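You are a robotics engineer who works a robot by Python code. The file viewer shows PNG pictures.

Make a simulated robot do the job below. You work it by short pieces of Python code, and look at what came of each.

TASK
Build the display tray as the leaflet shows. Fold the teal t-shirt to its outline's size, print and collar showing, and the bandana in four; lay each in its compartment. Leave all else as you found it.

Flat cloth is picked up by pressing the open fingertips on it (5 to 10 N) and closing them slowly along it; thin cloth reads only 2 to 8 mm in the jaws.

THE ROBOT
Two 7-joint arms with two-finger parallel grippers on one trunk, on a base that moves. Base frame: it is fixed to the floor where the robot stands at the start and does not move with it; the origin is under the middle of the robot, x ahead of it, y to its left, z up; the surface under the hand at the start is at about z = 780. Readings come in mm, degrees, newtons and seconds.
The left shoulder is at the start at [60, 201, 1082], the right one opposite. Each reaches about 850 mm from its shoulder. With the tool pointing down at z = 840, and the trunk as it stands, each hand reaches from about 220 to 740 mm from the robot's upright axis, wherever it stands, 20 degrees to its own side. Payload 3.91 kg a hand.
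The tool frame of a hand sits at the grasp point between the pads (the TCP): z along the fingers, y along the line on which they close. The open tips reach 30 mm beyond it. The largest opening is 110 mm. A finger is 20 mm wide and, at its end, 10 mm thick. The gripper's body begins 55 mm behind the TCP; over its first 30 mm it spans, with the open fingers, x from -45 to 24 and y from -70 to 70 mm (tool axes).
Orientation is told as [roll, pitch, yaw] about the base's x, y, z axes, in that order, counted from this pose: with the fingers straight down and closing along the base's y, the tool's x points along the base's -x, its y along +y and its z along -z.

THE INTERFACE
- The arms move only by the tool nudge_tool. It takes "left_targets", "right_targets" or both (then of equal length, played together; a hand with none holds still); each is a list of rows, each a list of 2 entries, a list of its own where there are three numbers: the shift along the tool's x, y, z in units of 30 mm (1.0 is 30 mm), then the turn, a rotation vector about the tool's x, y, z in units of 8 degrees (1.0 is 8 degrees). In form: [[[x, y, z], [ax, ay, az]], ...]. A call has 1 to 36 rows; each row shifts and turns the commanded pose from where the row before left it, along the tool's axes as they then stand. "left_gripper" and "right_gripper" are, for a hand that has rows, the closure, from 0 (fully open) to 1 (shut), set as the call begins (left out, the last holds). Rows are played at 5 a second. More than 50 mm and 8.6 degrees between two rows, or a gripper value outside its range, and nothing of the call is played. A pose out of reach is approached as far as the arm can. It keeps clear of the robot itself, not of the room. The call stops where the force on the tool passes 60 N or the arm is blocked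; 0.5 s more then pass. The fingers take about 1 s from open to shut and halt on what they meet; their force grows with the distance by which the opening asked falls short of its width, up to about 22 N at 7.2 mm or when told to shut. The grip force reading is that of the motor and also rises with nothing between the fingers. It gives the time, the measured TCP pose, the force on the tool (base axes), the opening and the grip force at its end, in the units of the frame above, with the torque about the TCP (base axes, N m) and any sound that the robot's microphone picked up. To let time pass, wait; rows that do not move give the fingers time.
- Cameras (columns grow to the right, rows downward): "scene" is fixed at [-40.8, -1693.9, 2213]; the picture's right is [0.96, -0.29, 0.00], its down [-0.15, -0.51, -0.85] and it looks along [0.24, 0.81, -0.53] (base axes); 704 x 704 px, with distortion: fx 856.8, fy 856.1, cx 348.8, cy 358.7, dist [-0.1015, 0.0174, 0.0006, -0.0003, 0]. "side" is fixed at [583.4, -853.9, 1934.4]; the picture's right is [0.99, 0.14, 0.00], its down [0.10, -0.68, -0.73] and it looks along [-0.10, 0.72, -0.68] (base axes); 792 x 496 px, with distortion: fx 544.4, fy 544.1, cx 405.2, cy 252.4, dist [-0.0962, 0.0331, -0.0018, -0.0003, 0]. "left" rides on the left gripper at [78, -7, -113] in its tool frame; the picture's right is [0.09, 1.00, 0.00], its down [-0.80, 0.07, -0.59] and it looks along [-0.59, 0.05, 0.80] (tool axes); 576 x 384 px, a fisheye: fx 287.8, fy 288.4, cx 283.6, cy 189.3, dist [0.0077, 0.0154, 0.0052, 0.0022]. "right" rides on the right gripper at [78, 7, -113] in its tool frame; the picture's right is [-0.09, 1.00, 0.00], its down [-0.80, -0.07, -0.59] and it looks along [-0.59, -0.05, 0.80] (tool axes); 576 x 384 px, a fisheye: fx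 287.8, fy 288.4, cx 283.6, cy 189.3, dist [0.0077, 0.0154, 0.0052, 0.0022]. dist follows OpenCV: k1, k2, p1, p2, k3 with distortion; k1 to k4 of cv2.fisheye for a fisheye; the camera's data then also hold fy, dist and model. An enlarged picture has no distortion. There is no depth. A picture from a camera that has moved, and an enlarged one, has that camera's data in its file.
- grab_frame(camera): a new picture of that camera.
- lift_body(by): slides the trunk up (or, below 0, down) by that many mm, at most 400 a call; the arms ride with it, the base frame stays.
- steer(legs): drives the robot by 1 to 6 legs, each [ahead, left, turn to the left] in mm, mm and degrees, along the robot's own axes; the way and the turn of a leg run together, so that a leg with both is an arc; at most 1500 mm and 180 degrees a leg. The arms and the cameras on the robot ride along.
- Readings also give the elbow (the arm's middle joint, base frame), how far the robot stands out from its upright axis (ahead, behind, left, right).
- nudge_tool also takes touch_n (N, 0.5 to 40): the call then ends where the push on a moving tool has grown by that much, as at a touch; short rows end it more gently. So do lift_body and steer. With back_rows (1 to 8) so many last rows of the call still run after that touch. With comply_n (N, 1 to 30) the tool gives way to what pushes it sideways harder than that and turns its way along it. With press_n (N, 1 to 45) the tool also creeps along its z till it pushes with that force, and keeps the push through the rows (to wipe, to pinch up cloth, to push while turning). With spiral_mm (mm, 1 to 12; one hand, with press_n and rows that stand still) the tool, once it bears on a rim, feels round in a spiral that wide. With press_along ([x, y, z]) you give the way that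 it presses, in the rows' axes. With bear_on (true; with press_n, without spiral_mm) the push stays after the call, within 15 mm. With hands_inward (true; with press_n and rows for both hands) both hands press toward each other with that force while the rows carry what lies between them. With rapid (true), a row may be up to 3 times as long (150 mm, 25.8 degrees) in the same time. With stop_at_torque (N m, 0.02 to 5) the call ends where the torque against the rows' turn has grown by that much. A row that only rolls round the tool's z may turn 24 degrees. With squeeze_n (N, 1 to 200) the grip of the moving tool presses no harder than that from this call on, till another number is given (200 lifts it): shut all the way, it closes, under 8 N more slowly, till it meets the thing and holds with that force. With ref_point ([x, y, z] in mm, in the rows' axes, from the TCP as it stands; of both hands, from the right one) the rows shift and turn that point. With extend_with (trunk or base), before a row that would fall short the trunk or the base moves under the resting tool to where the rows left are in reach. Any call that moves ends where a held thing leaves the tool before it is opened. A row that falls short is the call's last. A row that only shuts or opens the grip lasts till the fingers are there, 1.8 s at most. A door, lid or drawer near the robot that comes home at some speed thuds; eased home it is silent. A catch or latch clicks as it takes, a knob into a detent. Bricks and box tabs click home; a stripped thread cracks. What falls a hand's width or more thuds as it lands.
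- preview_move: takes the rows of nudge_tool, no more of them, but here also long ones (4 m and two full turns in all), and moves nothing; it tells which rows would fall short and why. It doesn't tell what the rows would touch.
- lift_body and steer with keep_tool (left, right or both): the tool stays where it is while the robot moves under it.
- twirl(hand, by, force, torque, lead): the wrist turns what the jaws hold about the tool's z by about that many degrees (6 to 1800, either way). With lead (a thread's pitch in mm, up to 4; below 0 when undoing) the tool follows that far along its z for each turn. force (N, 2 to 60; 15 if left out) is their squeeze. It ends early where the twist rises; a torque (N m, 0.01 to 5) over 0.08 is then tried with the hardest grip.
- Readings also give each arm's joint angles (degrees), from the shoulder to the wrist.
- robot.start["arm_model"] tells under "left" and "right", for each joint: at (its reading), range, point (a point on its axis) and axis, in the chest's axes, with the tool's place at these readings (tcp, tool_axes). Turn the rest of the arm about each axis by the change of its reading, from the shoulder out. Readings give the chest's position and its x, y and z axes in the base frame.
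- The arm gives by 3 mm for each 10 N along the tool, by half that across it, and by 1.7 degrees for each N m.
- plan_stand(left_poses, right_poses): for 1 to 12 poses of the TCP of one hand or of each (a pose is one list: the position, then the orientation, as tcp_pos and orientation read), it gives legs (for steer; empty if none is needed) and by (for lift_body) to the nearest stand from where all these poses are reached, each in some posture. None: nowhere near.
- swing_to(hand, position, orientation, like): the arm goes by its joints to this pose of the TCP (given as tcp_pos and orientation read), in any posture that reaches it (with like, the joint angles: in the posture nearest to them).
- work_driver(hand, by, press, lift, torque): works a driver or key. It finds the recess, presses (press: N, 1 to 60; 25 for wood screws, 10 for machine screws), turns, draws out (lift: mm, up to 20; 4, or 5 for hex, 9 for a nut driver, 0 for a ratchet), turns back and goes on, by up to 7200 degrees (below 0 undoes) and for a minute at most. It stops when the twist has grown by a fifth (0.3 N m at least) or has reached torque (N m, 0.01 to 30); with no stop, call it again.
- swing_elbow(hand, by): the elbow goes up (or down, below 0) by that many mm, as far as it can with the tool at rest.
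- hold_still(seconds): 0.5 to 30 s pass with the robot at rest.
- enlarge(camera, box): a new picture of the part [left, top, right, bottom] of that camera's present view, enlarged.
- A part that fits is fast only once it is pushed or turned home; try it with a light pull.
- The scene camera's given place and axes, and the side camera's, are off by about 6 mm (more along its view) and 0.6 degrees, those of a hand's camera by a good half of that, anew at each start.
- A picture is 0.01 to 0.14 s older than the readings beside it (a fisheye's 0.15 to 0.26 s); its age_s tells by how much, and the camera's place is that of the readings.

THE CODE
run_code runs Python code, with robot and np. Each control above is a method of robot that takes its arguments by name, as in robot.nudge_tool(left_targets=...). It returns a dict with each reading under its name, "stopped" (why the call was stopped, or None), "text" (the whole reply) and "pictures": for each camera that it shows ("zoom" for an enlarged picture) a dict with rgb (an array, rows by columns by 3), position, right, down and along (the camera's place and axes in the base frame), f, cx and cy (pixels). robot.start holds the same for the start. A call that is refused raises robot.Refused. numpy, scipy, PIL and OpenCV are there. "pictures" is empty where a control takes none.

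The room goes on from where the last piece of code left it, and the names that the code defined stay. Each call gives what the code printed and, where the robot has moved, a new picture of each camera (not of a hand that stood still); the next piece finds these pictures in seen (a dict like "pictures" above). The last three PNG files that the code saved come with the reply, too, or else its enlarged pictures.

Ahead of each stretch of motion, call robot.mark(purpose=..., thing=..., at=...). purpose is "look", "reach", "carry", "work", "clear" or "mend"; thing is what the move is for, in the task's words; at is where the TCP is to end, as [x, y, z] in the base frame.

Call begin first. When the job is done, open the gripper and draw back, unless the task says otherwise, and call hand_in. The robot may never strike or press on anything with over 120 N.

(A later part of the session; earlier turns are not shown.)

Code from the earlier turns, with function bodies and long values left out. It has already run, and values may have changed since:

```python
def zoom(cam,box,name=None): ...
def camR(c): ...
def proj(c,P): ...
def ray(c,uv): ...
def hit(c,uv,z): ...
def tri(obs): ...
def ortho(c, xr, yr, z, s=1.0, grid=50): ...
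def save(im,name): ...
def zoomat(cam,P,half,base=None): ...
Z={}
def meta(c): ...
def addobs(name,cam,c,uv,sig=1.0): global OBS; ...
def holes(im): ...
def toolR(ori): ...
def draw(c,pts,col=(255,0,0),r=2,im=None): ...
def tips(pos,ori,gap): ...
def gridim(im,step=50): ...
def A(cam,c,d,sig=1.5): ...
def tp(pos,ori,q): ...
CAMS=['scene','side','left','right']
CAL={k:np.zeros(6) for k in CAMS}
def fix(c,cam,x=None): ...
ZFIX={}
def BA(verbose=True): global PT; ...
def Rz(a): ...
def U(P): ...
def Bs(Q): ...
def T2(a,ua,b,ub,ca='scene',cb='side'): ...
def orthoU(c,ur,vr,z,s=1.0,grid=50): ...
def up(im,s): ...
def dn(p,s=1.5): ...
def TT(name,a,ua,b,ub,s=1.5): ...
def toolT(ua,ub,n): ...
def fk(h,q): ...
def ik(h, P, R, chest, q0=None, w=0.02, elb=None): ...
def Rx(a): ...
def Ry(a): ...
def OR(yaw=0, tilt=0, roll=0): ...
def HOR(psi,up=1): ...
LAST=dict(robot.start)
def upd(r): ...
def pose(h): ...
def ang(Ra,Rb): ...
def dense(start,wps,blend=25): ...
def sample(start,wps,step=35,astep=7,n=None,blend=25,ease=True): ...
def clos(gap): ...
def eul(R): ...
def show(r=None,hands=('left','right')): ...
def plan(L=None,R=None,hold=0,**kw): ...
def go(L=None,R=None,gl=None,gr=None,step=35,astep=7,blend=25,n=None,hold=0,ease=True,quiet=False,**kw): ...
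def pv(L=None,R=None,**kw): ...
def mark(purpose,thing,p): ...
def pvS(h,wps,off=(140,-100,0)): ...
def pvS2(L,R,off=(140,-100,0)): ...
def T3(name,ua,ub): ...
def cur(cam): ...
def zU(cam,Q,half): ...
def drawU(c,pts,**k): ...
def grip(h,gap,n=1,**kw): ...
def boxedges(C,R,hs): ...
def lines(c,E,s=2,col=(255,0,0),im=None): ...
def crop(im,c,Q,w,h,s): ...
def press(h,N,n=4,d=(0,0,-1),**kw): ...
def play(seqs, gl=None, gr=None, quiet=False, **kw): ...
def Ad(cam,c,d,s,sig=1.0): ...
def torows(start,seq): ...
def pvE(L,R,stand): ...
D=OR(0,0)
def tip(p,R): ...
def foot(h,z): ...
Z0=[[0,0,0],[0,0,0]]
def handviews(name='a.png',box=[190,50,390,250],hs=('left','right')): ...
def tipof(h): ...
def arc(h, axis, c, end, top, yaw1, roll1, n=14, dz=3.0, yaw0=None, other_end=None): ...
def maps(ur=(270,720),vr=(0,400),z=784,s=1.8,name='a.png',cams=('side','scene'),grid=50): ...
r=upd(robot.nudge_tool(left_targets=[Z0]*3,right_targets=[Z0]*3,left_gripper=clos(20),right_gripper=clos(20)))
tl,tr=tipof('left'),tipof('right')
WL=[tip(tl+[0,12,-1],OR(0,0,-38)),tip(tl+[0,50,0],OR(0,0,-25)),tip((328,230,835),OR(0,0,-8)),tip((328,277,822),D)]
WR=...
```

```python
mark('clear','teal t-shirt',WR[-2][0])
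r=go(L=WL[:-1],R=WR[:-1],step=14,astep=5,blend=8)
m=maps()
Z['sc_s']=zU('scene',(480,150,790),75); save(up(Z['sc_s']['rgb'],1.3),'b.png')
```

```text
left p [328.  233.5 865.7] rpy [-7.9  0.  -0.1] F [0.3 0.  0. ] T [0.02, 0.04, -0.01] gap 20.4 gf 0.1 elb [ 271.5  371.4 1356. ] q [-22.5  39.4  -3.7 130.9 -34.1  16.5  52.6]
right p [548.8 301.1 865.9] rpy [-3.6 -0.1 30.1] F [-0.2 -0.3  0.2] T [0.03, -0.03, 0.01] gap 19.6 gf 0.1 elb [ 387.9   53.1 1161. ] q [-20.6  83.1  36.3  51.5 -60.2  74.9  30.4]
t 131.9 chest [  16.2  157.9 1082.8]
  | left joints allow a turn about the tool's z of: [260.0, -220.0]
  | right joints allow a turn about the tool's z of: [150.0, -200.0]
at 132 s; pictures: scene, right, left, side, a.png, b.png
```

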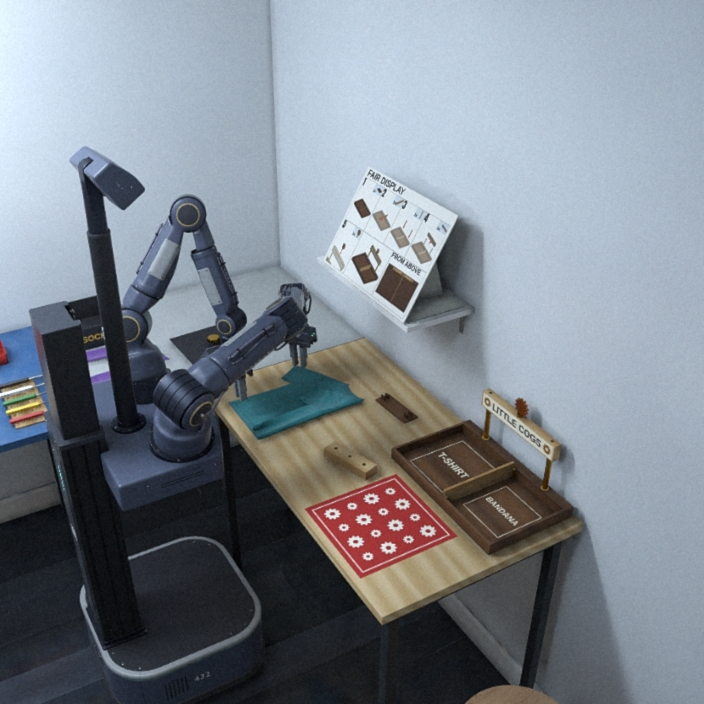

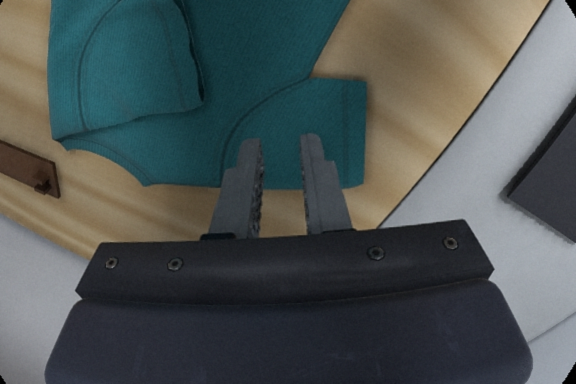

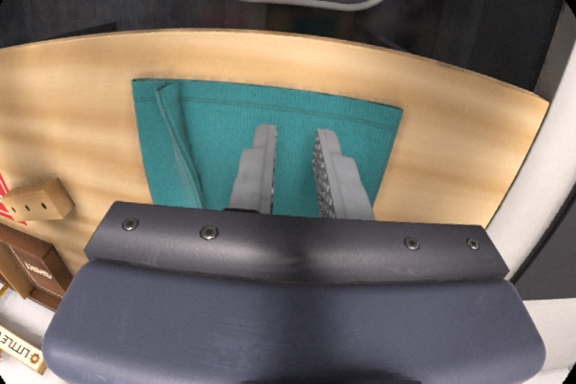

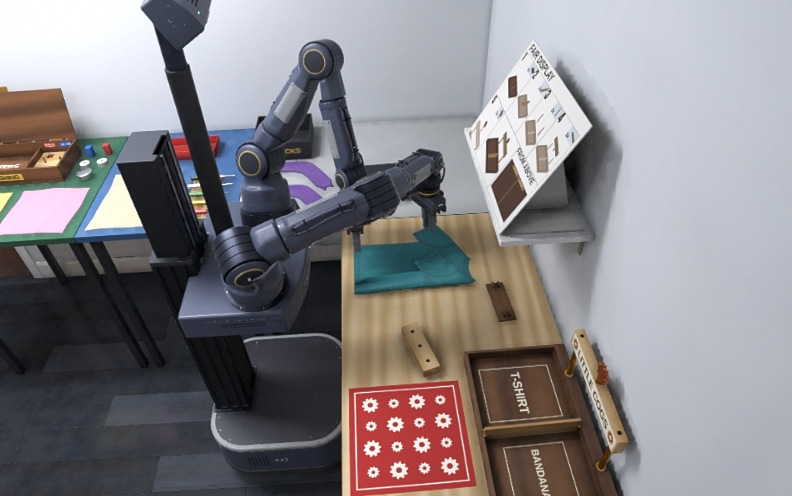

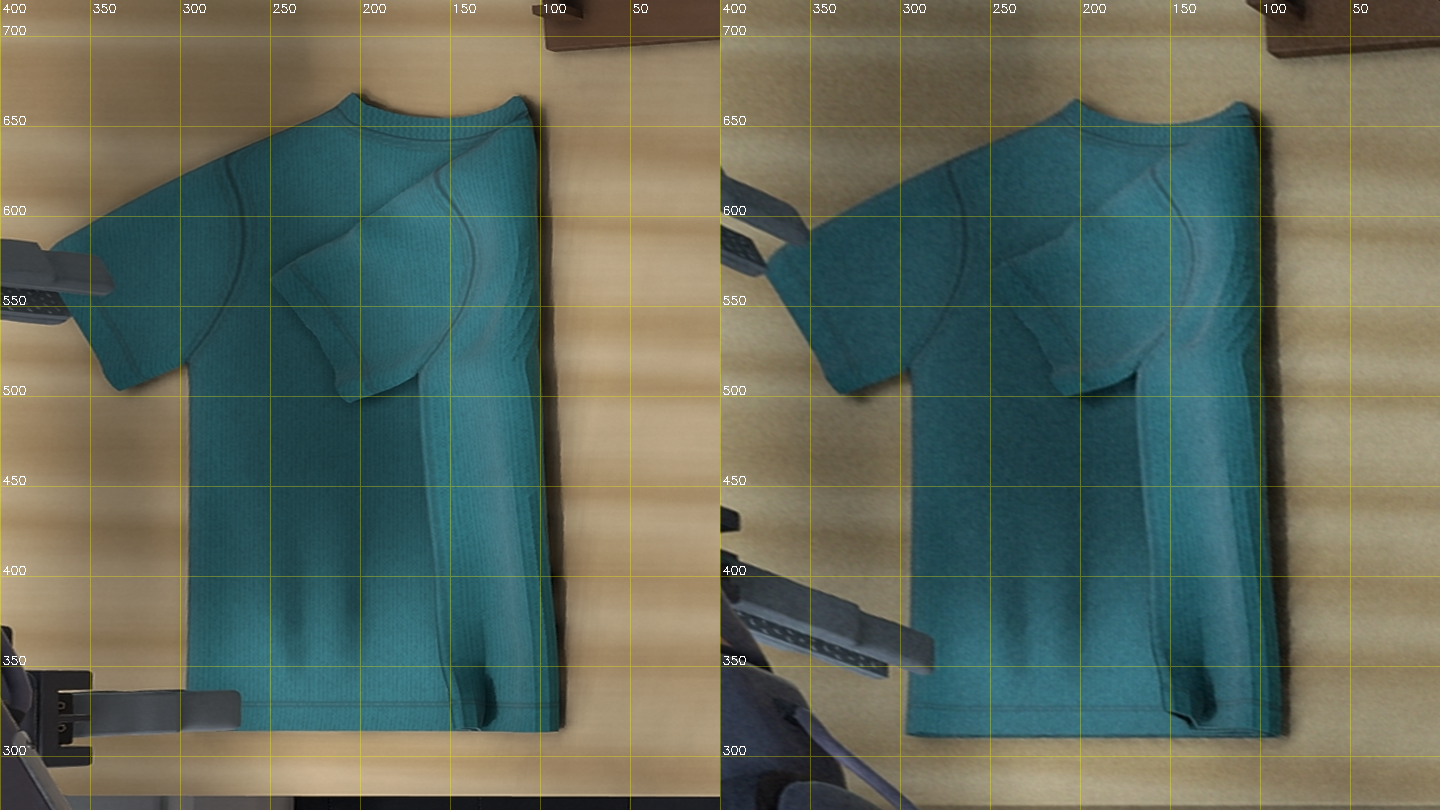

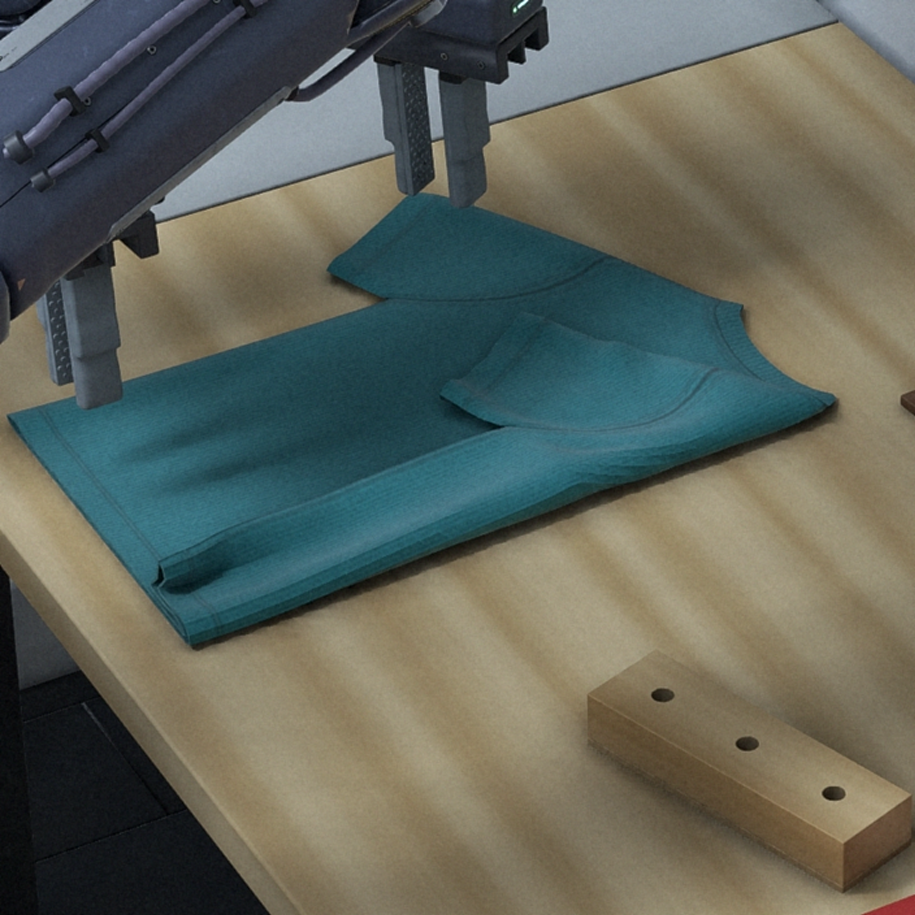

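```python
a=orthoU(fix(zoom('left',[250,40,450,220]),'left'),(290,410),(230,350),782,5,10)
b=orthoU(fix(zoom('right',[220,50,420,220]),'right'),(490,610),(290,410),782,5,10)
save(np.hstack([a,b]),'a.png')
```

```text
at 132 s; pictures: a.png
```

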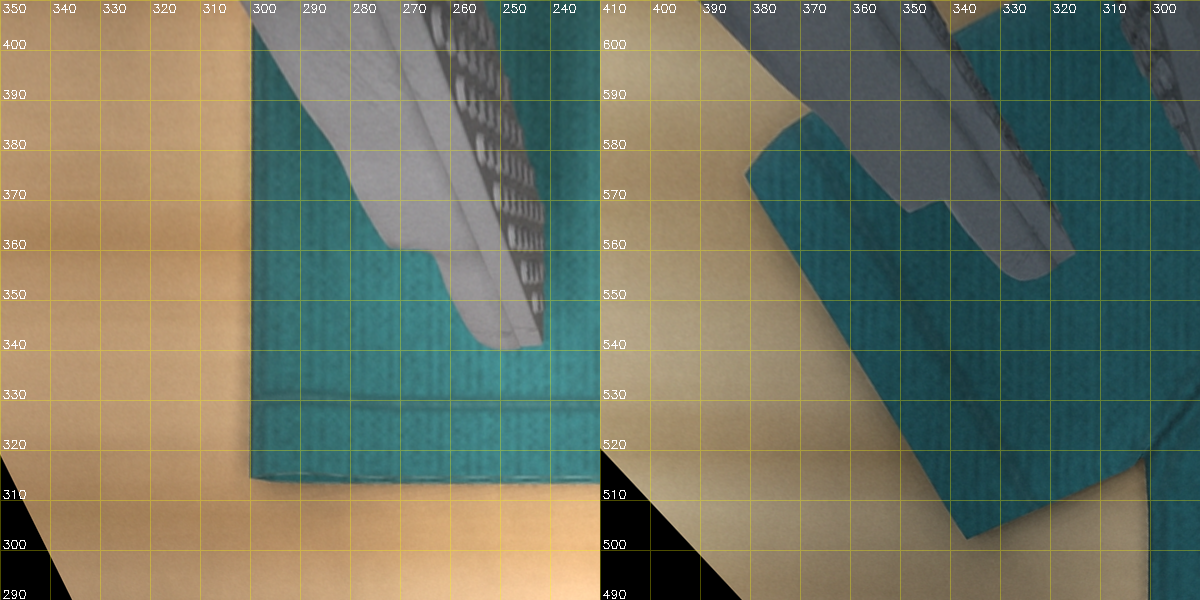

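```python
ZFIX['g0']=(780.5,0.1); BA(False); print({k:np.round(CAL[k],2).tolist() for k in CAMS}, U(PT['T_fl']),U(PT['T_br']),U(PT['B_fl']),U(PT['B_br']),U(PT['K_l']))
RF=OR(31,0); PF=np.array([566.5,352.5,815.5]); PN=np.array([328,280,815.5])
mark('reach','teal t-shirt',PF-[0,0,3])
r=go(L=[(PN+[0,-5,25],D),(PN,D)],R=[(PF+[-2,-5,25],RF),(PF,RF)],gl=28,gr=28,blend=15,step=25)
r=upd(robot.nudge_tool(left_targets=[Z0]*5,right_targets=[Z0]*5,press_n=7)); show(r)
zs=handviews()
```

```text
{'scene': [3.88, -0.37, 4.02, -0.02, -0.57, -0.16], 'side': [1.64, -0.79, 12.05, 0.18, 0.3, -0.3], 'left': [-4.84, 3.93, 6.45, -0.05, 0.34, 0.23], 'right': [0.88, -1.82, 4.94, 0.18, -0.13, -0.12]} [ 619.2 -195.9  787.6] [ 791.3 -340.9  787.6] [ 637.2 -406.4  787.6] [ 773.2 -540.9  787.6] [ 829.9 -243.5  814.4]
left p [328.4 281.  815.3] rpy [ 0.2  0.  -0.1] F [0. 0. 0.] T [0.02, -0.01, 0.0] gap 28.3 gf 0.1 elb [ 299.9  316.6 1330. ] q [-28.8  50.  -18.5 130.7 -40.4   8.4  56.2]
right p [566.8 352.7 815.8] rpy [-0.2 -0.1 31.1] F [-0.1 -0.4  0.2] T [0.05, -0.01, 0.0] gap 27.7 gf 0.1 elb [ 371.   117.6 1094. ] q [-27.6  97.7  37.2  26.5 -57.5  76.6  19.6]
t 133.3 chest [  16.3  158.1 1082.8]
  | left joints allow a turn about the tool's z of: [260.0, -230.0]
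  | right joints allow a turn about the tool's z of: [150.0, -190.0]
left p [328.3 280.8 812.3] rpy [-0.  -0.1 -0.1] F [0.9 1.  6.2] T [-0.08, -0.01, 0.02] gap 28.3 gf 0.0 elb [ 302.4  314.  1327. ] q [-28.8  50.7 -18.8 130.6 -40.4   7.6  56.2]
right p [567.2 352.7 812.1] rpy [ 0.  -0.2 31.1] F [-1.9 -1.1  7.8] T [0.09, 0.11, 0.02] gap 27.7 gf 0.0 elb [ 370.2  118.8 1090. ] q [-27.6  98.4  37.1  25.6 -57.3  76.4  19.1]
t 134.5 chest [  15.5  157.8 1082.9]
  | left_mean force: [0.45, 0.44, 4.38]
  | right_mean force: [-0.63, -0.83, 4.79]
  | left joints allow a turn about the tool's z of: [260.0, -230.0]
  | right joints allow a turn about the tool's z of: [150.0, -190.0]
at 135 s; pictures: scene, right, left, side, a.png
```

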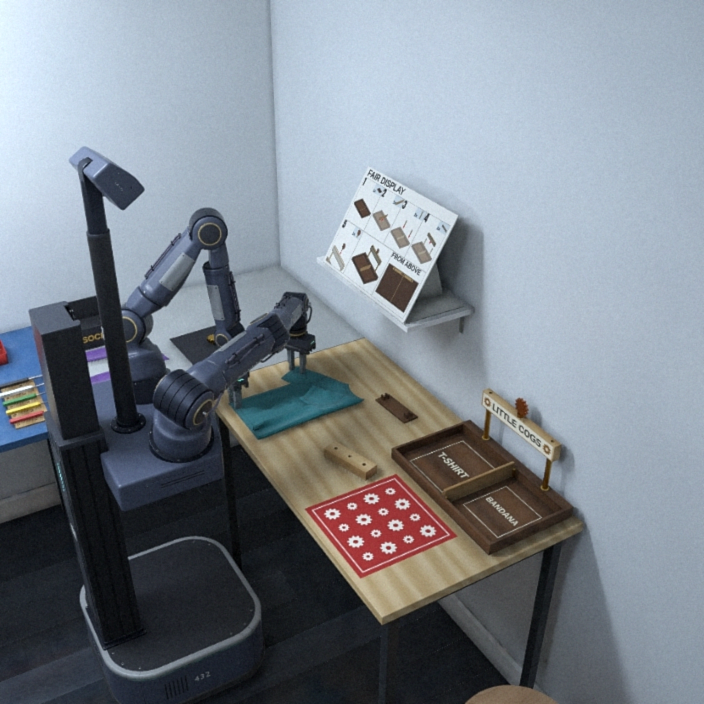

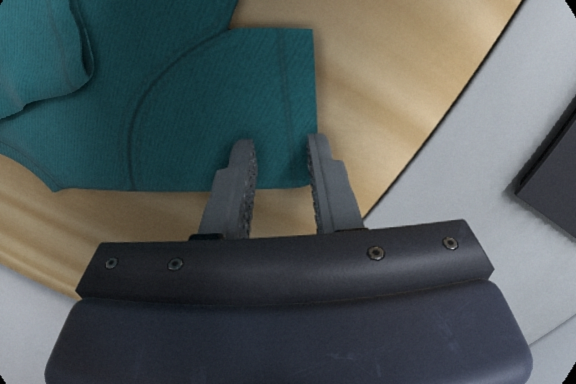

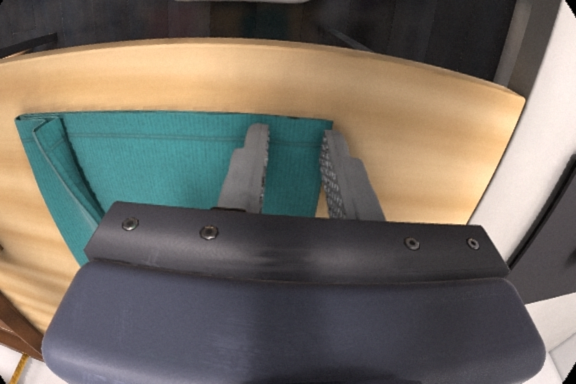

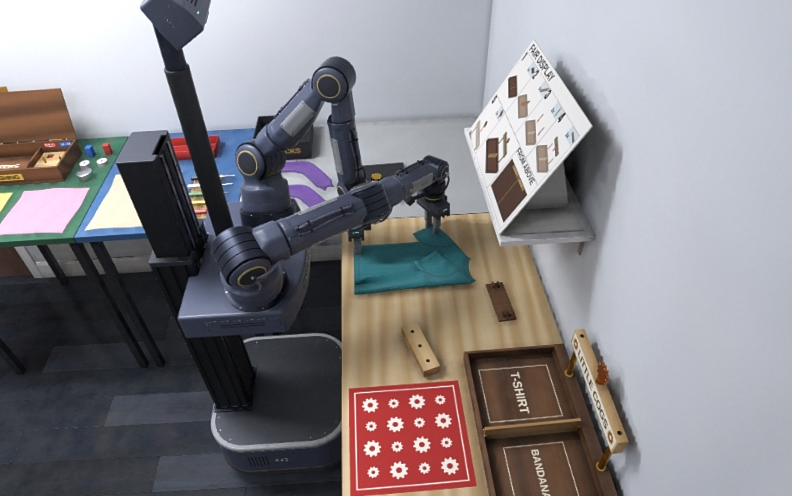

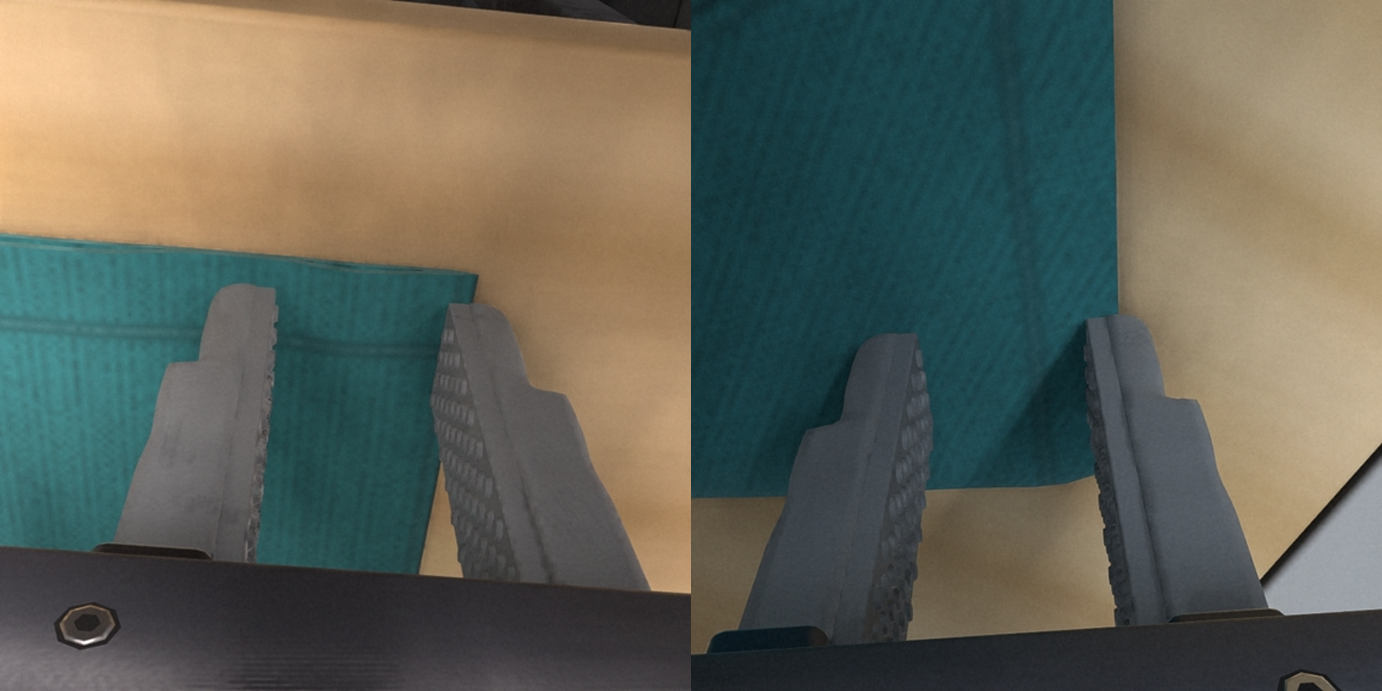

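```python
mark('work','teal t-shirt',pose('right')[0])
rows=[[[0,-3.3/30,0],[0,0,0]]]*3+[Z0]*4
r=upd(robot.nudge_tool(left_targets=rows,right_targets=rows,left_gripper=1,right_gripper=1,press_n=7,squeeze_n=7.5)); show(r)
zs=handviews(name='c.png')
assert LAST['left_finger_gap']>2.5 and LAST['right_finger_gap']>2.5
sL=arc('left',1,235,(211,799),810,0,45); sR=arc('right',1,237,(156,806),881,-22,38,other_end=571)
t=robot.preview_move(left_targets=torows(pose('left'),sL),right_targets=torows(pose('right'),sR))['text']; print(t)
assert 'every row' in t
mark('work','teal t-shirt',sR[-1][0])
r=play({'left':sL,'right':sR}); print(tipof('left'),tipof('right'))
zs=handviews(box=[140,0,440,300],name='b.png')
a=orthoU(fix(cur('left'),'left'),(270,720),(50,300),784,1.8,50); b=orthoU(fix(cur('right'),'right'),(270,720),(50,300),784,1.8,50)
m=maps(vr=(50,300)); save(np.hstack(m+[a,b]),'a.png')
```

```text
left p [328.8 269.8 812.3] rpy [-0.2  0.1 -0.2] F [-0.9 -1.5  7.8] T [-0.04, 0.03, 0.01] gap 4.5 gf 15.2 elb [ 302.2  308.9 1327. ] q [-29.7  51.2 -17.5 129.8 -39.4   8.5  56.8]
right p [572.3 344.  812.2] rpy [ 0.1 -0.2 30.8] F [-0.2  0.7  7.3] T [0.07, 0.0, 0.01] gap 4.5 gf 13.1 elb [ 373.7  111.8 1092. ] q [-26.4  97.6  36.8  26.8 -57.1  76.   18.9]
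t 136.5 chest [  15.7  157.7 1082.9]
  | left_mean force: [0.15, -0.26, 7.14]
  | right_mean force: [-0.71, 0.4, 7.12]
  | left joints allow a turn about the tool's z of: [260.0, -220.0]
  | right joints allow a turn about the tool's z of: [150.0, -190.0]
every row is in reach
left p [328.  191.5 820.9] rpy [45.4 -0.3 -0. ] F [-0.1  0.7 -0.3] T [-0.04, -0.02, -0.03] gap 4.5 gf 6.5 elb [ 240.6  122.  1256. ] q [-59.4  75.9 -16.4 100.2 -26.4  61.1  72.5]
right p [564.2 139.4 830.6] rpy [ 37.7  -0.2 -22. ] F [-0.2 -0.4  0.5] T [-0.01, -0.02, 0.01] gap 4.8 gf 6.7 elb [ 366.8 -189.4 1167. ] q [ 20.3  67.4  36.1  91.4 -51.9  20.7  59.5]
t 140.5 chest [  16.1  156.3 1082. ]
  | left joints allow a turn about the tool's z of: [280.0, -130.0]
  | right joints allow a turn about the tool's z of: [210.0, -240.0]
[328.1 212.9 799.8] [571.2 156.3 806.9]
at 141 s; pictures: scene, right, left, side, c.png, b.png, a.png
```

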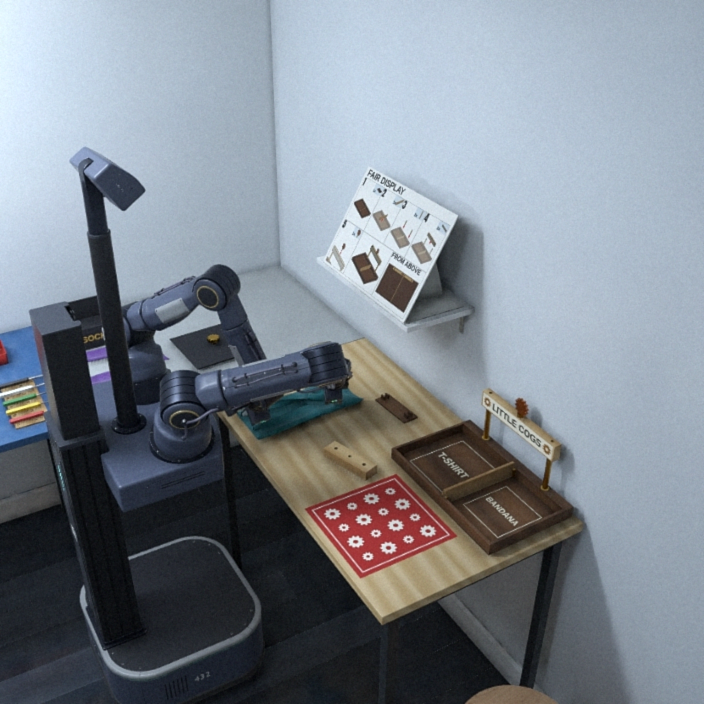

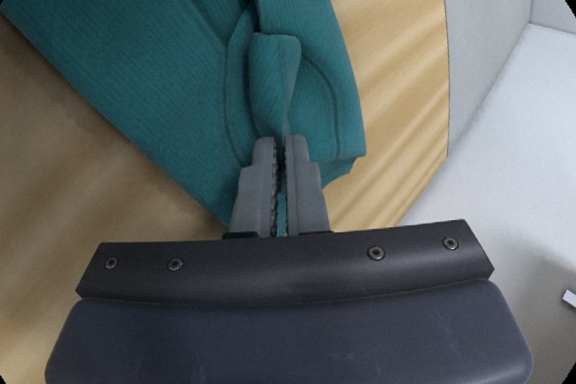

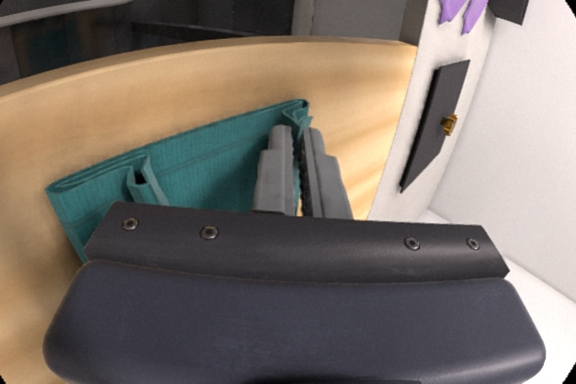

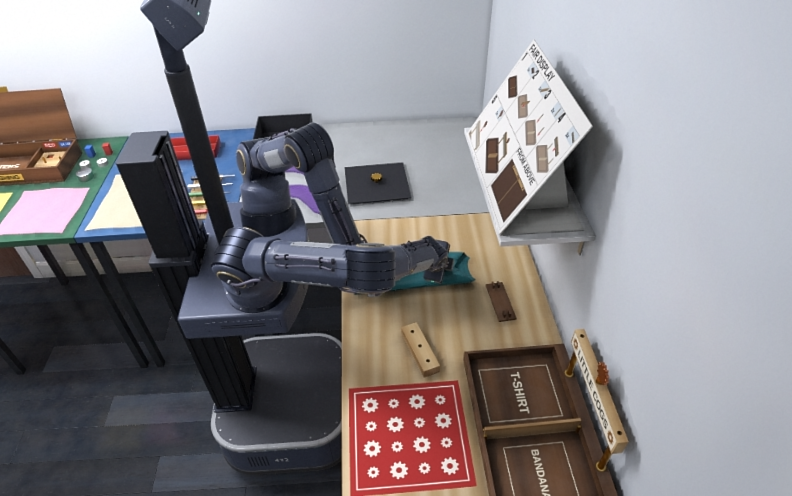

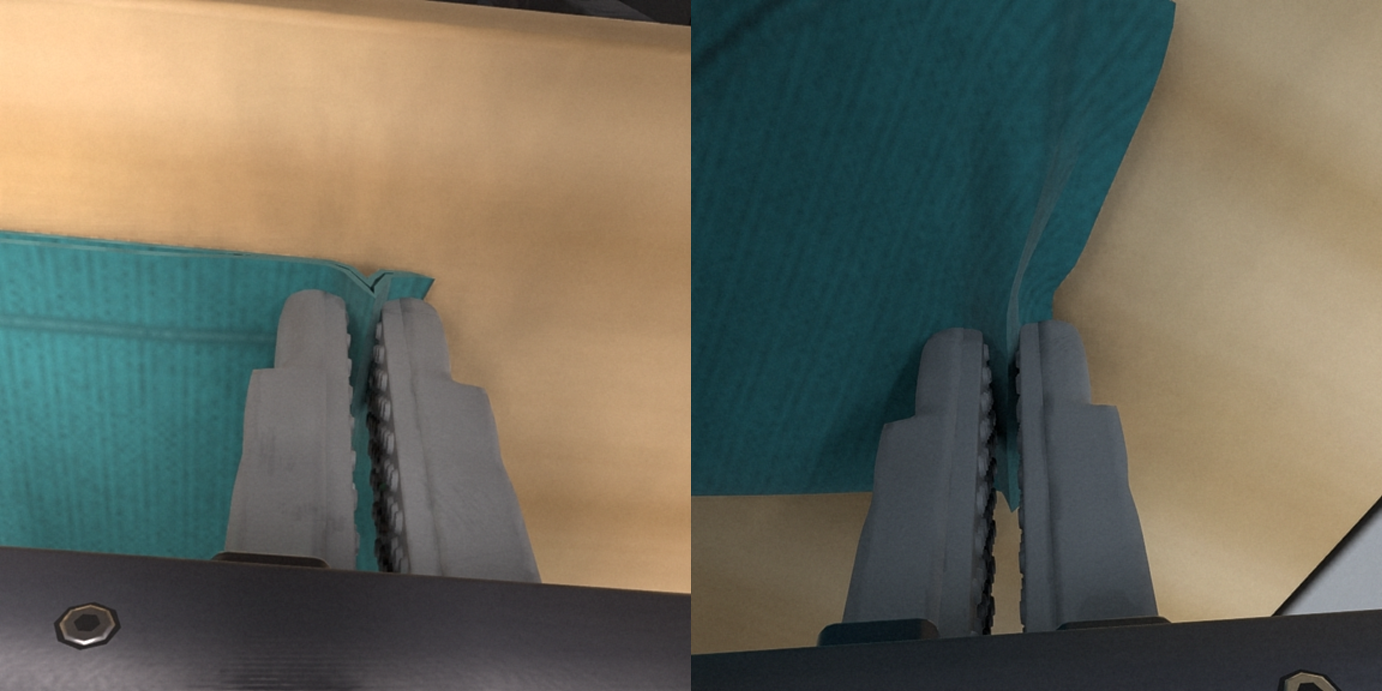

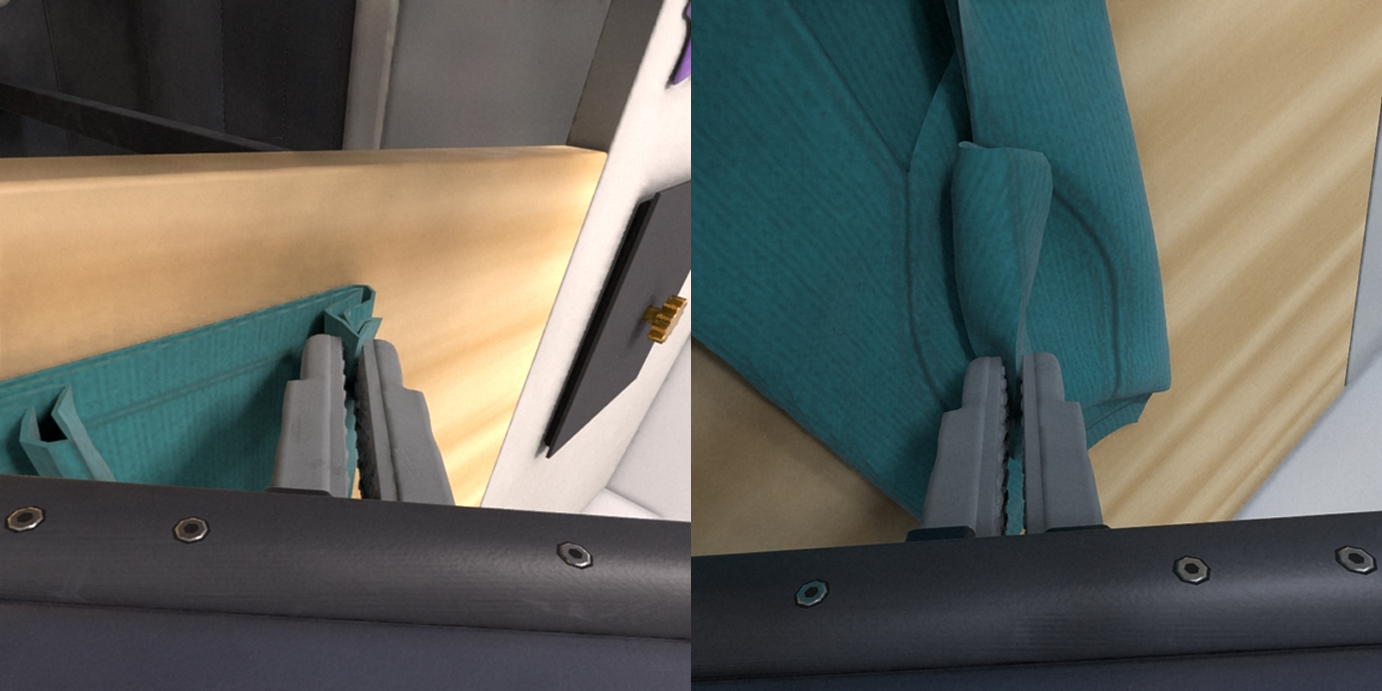

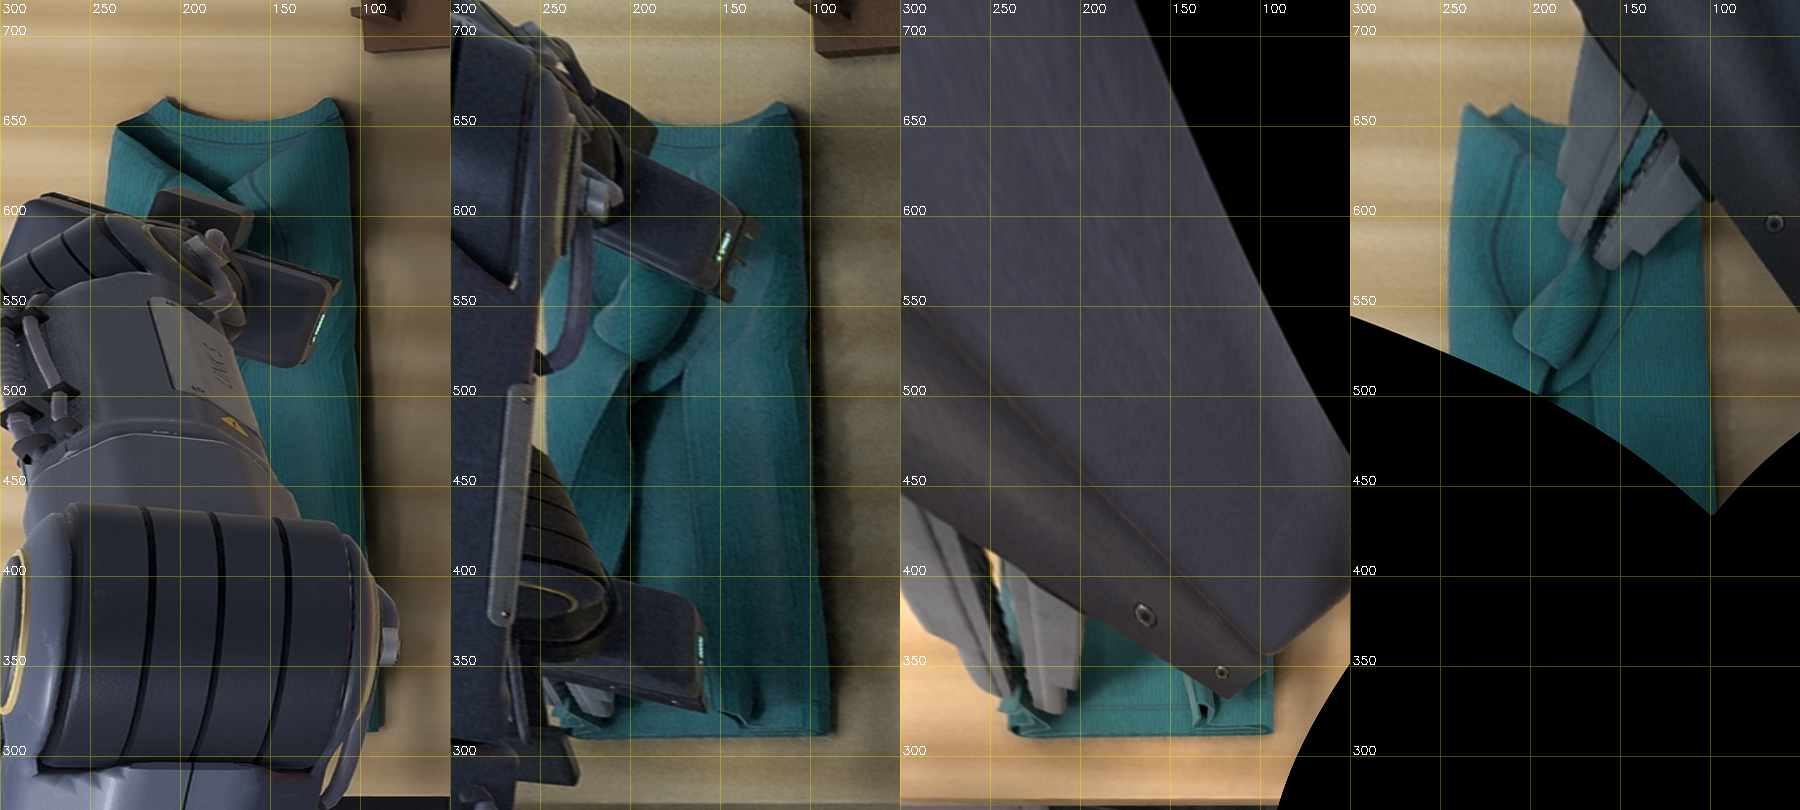

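```python
tl,tr=tipof('left'),tipof('right')
WL=[tip(tl+[0,-12,-1],OR(0,0,38)),tip(tl+[0,-34,1],OR(0,0,25)),tip(tl+[0,-42,14],OR(-5,0,15)),tip((335,200,845),OR(-30,0,3))]
WR=[tip(tr+[-4,-3,-4],OR(-22,0,22)),tip(tr+[-14,-20,-5],OR(-24,0,12)),tip(tr+[-29,-46,-2],OR(-26,0,10)),tip((525,85,850),OR(-10,0,3))]
sL=[pose('left')]*3+sample(pose('left'),WL,n=14,step=14,astep=5,blend=8); sR=[pose('right')]*3+sample(pose('right'),WR,n=14,step=14,astep=5,blend=8)
t=robot.preview_move(left_targets=torows(pose('left'),sL),right_targets=torows(pose('right'),sR))['text']; print(t); assert 'every row' in t
mark('clear','teal t-shirt',sR[-1][0])
r=play({'left':sL,'right':sR},gl=20,gr=20)
a=orthoU(fix(cur('left'),'left'),(270,720),(50,300),784,1.8,50); b=orthoU(fix(cur('right'),'right'),(270,720),(50,300),784,1.8,50)
m=maps(vr=(50,300)); save(np.hstack(m+[a,b]),'a.png')
Z['sc_s']=zU('scene',(480,150,790),75); save(up(Z['sc_s']['rgb'],1.3),'b.png')
```

```text
every row is in reach
left p [334.6 198.8 874.5] rpy [  2.9   0.3 -29.8] F [ 0.1  0.2 -0.1] T [-0.01, 0.0, 0.0] gap 20.4 gf 0.0 elb [ 263.3  313.8 1359. ] q [-35.8  43.9  -4.6 124.1 -36.9  28.5  37.2]
right p [524.6  83.2 879.6] rpy [ 3.1  0.1 -9.8] F [-0.2 -0.4  0.3] T [0.05, -0.03, 0.0] gap 19.6 gf 0.0 elb [ 353.6 -130.9 1252. ] q [  5.   56.   28.3  89.6 -51.5  55.   59.4]
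t 149.7 chest [  16.1  156.8 1082.9]
  | left joints allow a turn about the tool's z of: [240.0, -230.0]
  | right joints allow a turn about the tool's z of: [180.0, -240.0]
at 150 s; pictures: scene, right, left, side, a.png, b.png
```

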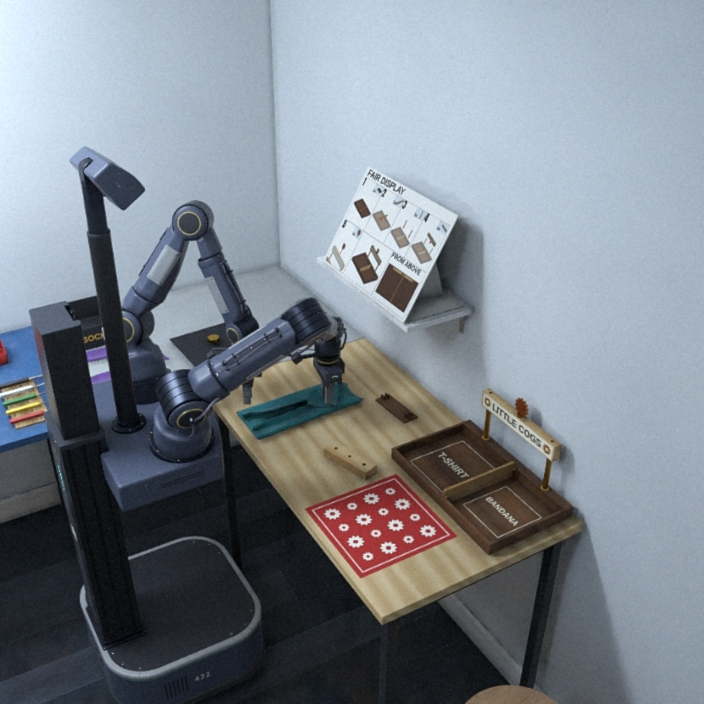

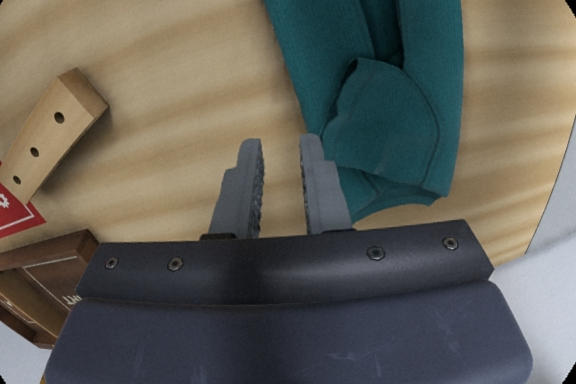

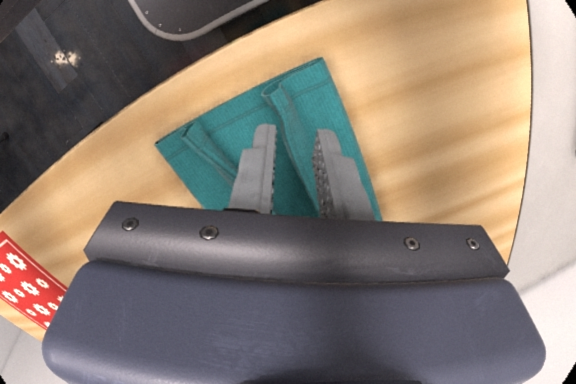

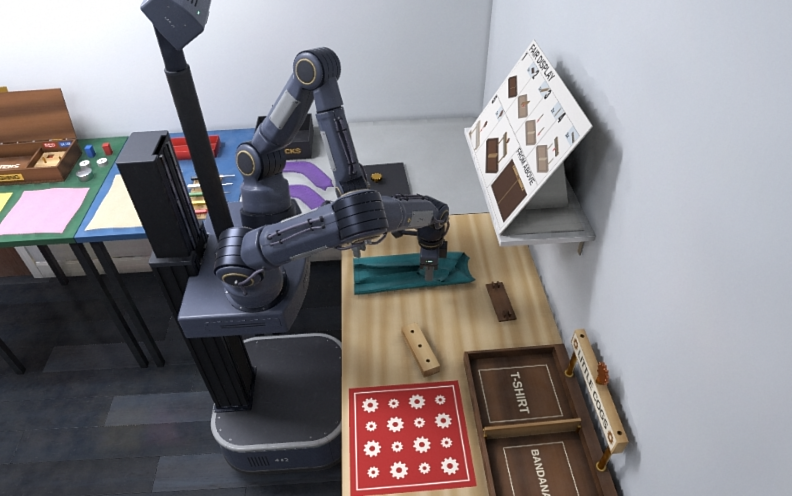

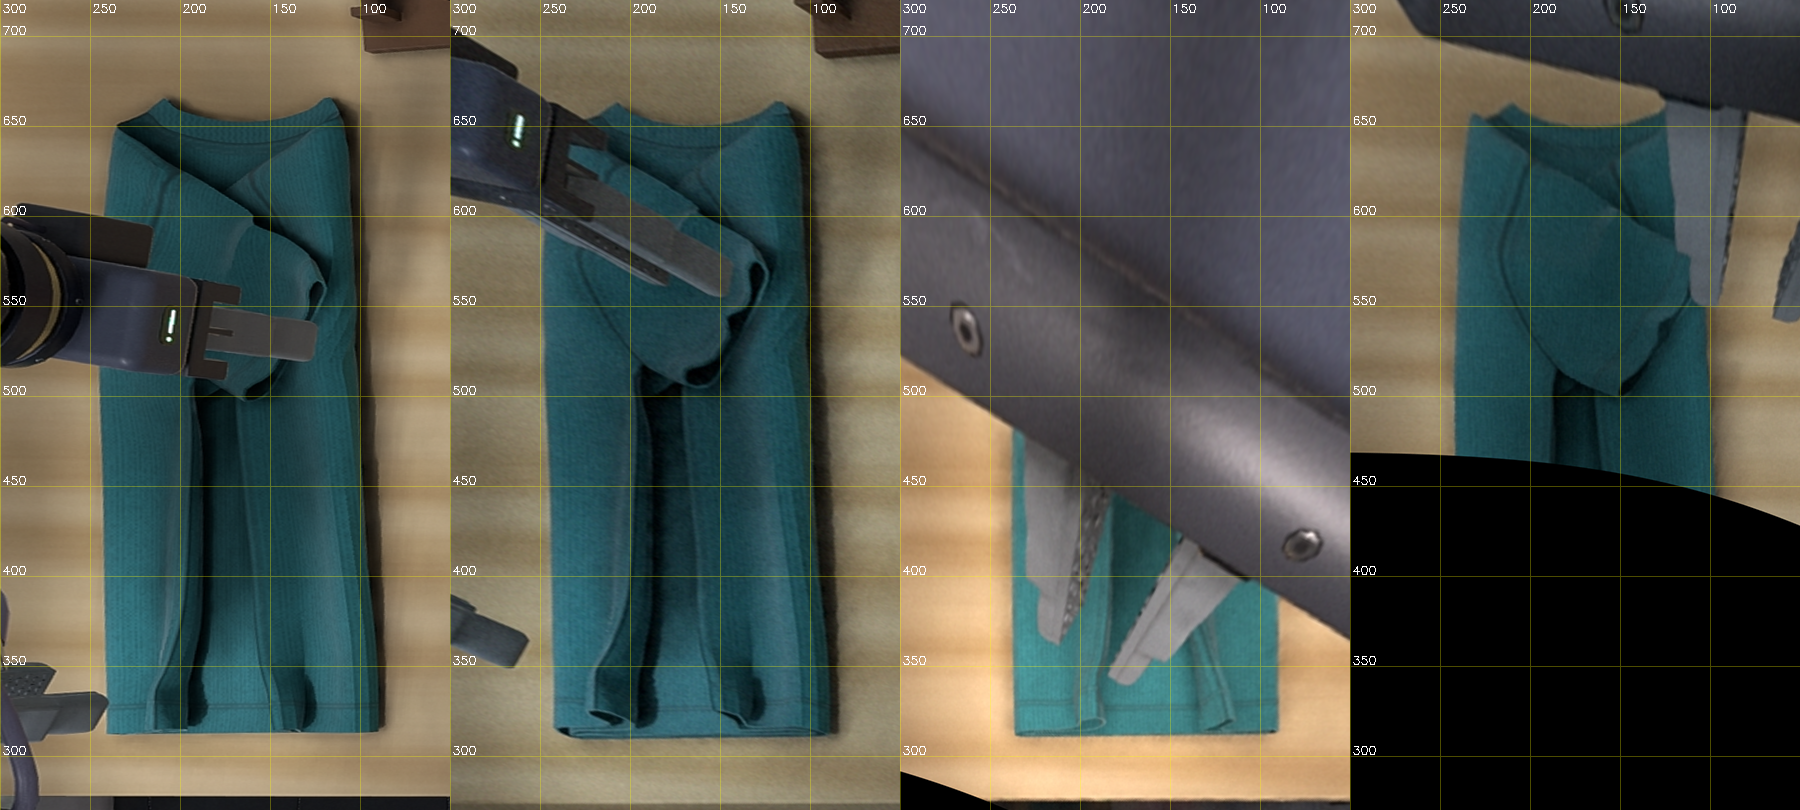

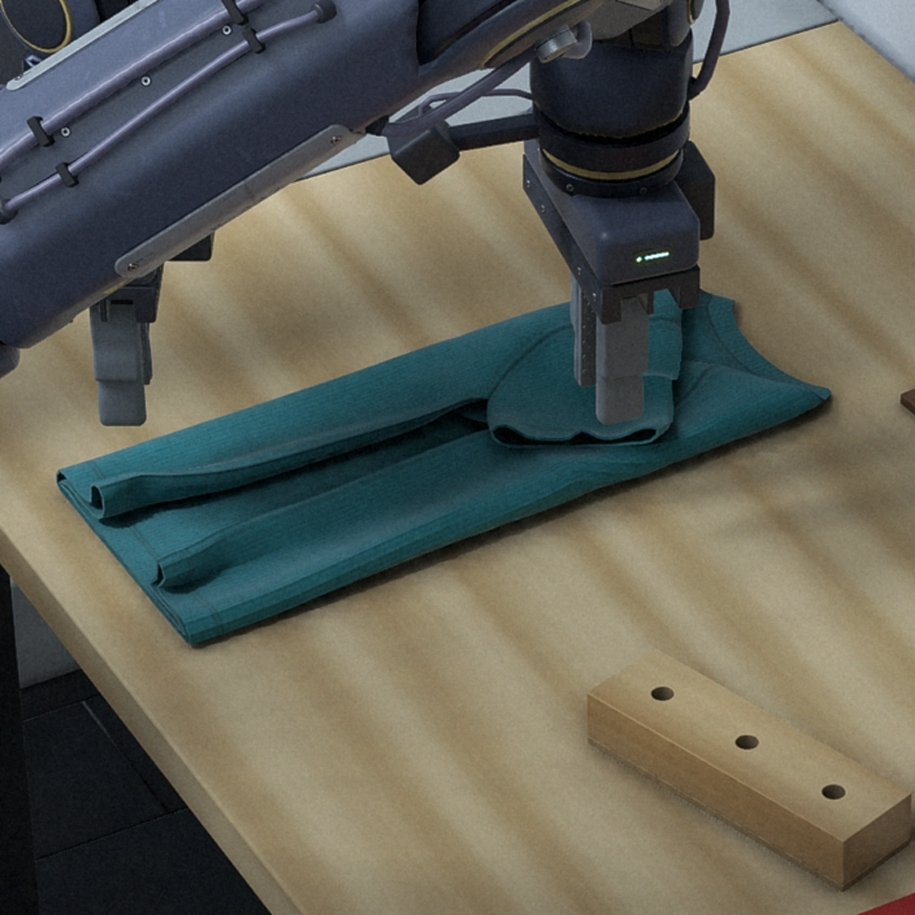

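```python
def HR(roll=0,t=6): return OR(90,t,roll)
def HL(roll=0,t=6): return OR(-90,t,-roll)
vR,vL=106.,223.
path=[((336,790),0),((349,786),0),((294,797),0),((350,850),0),((435,885),0),((510,850),3),((550,822),17),((572,812),28),((607,812),12)]
WR=[((420,80,885),OR(50,3)),tip((336,vR,825),HR())]+[tip((u,vR,z),HR(ro)) for (u,z),ro in path]
WL=[((335,215,875),OR(-65,3)),tip((336,vL,825),HL())]+[tip((u,vL,z),HL(ro)) for (u,z),ro in path]
print(robot.preview_move(left_targets=torows(pose('left'),WL),right_targets=torows(pose('right'),WR))['text'])
ch=(U(LAST['chest position']),np.eye(3))
def shelfdist(pts):
    a,b=pts[3],pts[5]; P=a+(b-a)*np.linspace(0,1,30)[:,None]
    d=np.stack([np.maximum(651-P[:,0],0),np.maximum(-108-P[:,1],0),np.maximum(1121-P[:,2],0)],1); return np.linalg.norm(d,axis=1).min()
for h,W in(('right',WR),('left',WL)):
    q=LAST[h+'_joint angles']
    for p,R in W:
        q,e,pts=ik(h,p,R,ch,q); print(h,p,q.round(0),round(e,1),'elb',pts[3].round(0),'shelf',round(shelfdist(pts)))
```

```text
every row is in reach
right (420, 80, 885) [ 11.  49.  37. 113. -65.  51.  21.] 0.0 elb [ 326. -164. 1274.] shelf 240
right [336.  102.9 854.8] [ 10.  53.  38. 127. -78.  45.   1.] 0.0 elb [ 340. -160. 1257.] shelf 311
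right [336.  102.9 819.8] [ 10.  59.  34. 126. -86.  42.   6.] 0.0 elb [ 359. -151. 1231.] shelf 295
right [349.  102.9 815.8] [ 10.  60.  34. 123. -85.  43.   3.] 0.0 elb [ 361. -152. 1226.] shelf 292
right [294.  102.9 826.8] [  8.  58.  35. 133. -92.  43.  18.] 0.0 elb [ 358. -144. 1237.] shelf 295
right [350.  102.9 879.8] [ 15.  52.  46. 125. -73.  51.  -4.] 0.0 elb [ 333. -179. 1254.] shelf 303
right [435.  102.9 914.8] [ 17.  54.  50. 108. -64.  61. -21.] 0.0 elb [ 336. -187. 1243.] shelf 216
right [511.6 102.9 879.8] [ 15.  65.  47.  89. -63.  66. -34.] 0.0 elb [ 369. -168. 1192.] shelf 134
right [558.7 102.9 850.5] [ 10.  78.  48.  61. -56.  83. -49.] 0.0 elb [ 399. -125. 1128.] shelf 82
right [586.  102.9 838.3] [  3.  89.  48.  33. -53. 100. -61.] 0.0 elb [ 412.  -61. 1082.] shelf 93
right [613.2 102.9 841.2] [  6.  83.  48.  47. -59.  84. -56.] 0.0 elb [ 407.  -94. 1110.] shelf 76
left (335, 215, 875) [-22.  41.   4. 127. -47.  26.   5.] 0.0 elb [ 278.  367. 1352.] shelf 323
left [336.  226.1 854.8] [-13.  43.   8. 128. -56.  23. -17.] 0.0 elb [ 300.  394. 1332.] shelf 320
left [336.  226.1 819.8] [-18.  50.   0. 127. -62.  15. -11.] 0.0 elb [ 321.  359. 1315.] shelf 320
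left [349.  226.1 815.8] [-15.  51.   2. 125. -61.  17. -14.] 0.0 elb [ 327.  367. 1307.] shelf 309
left [294.  226.1 826.8] [-32.  49. -11. 135. -61.   5.  -5.] 0.0 elb [ 291.  307. 1337.] shelf 358
left [350.  226.1 879.8] [-14.  39.   8. 126. -43.  27. -29.] 0.0 elb [ 281.  399. 1347.] shelf 303
left [435.  226.1 914.8] [ -7.  40.  14. 109. -35.  42. -44.] 0.0 elb [ 292.  422. 1334.] shelf 216
left [511.6 226.1 879.8] [ -3.  53.  15.  90. -33.  50. -52.] 0.0 elb [ 344.  414. 1279.] shelf 134
left [558.7 226.1 850.5] [ -1.  69.  17.  62. -27.  72. -62.] 0.0 elb [ 390.  394. 1199.] shelf 81
left [586.  226.1 838.3] [ -3.  83.  18.  35. -25.  94. -69.] 0.0 elb [ 410.  357. 1125.] shelf 84
left [613.2 226.1 841.2] [ -2.  75.  17.  48. -29.  74. -66.] 0.0 elb [ 401.  376. 1168.] shelf 70
at 150 s; pictures: scene, side
```

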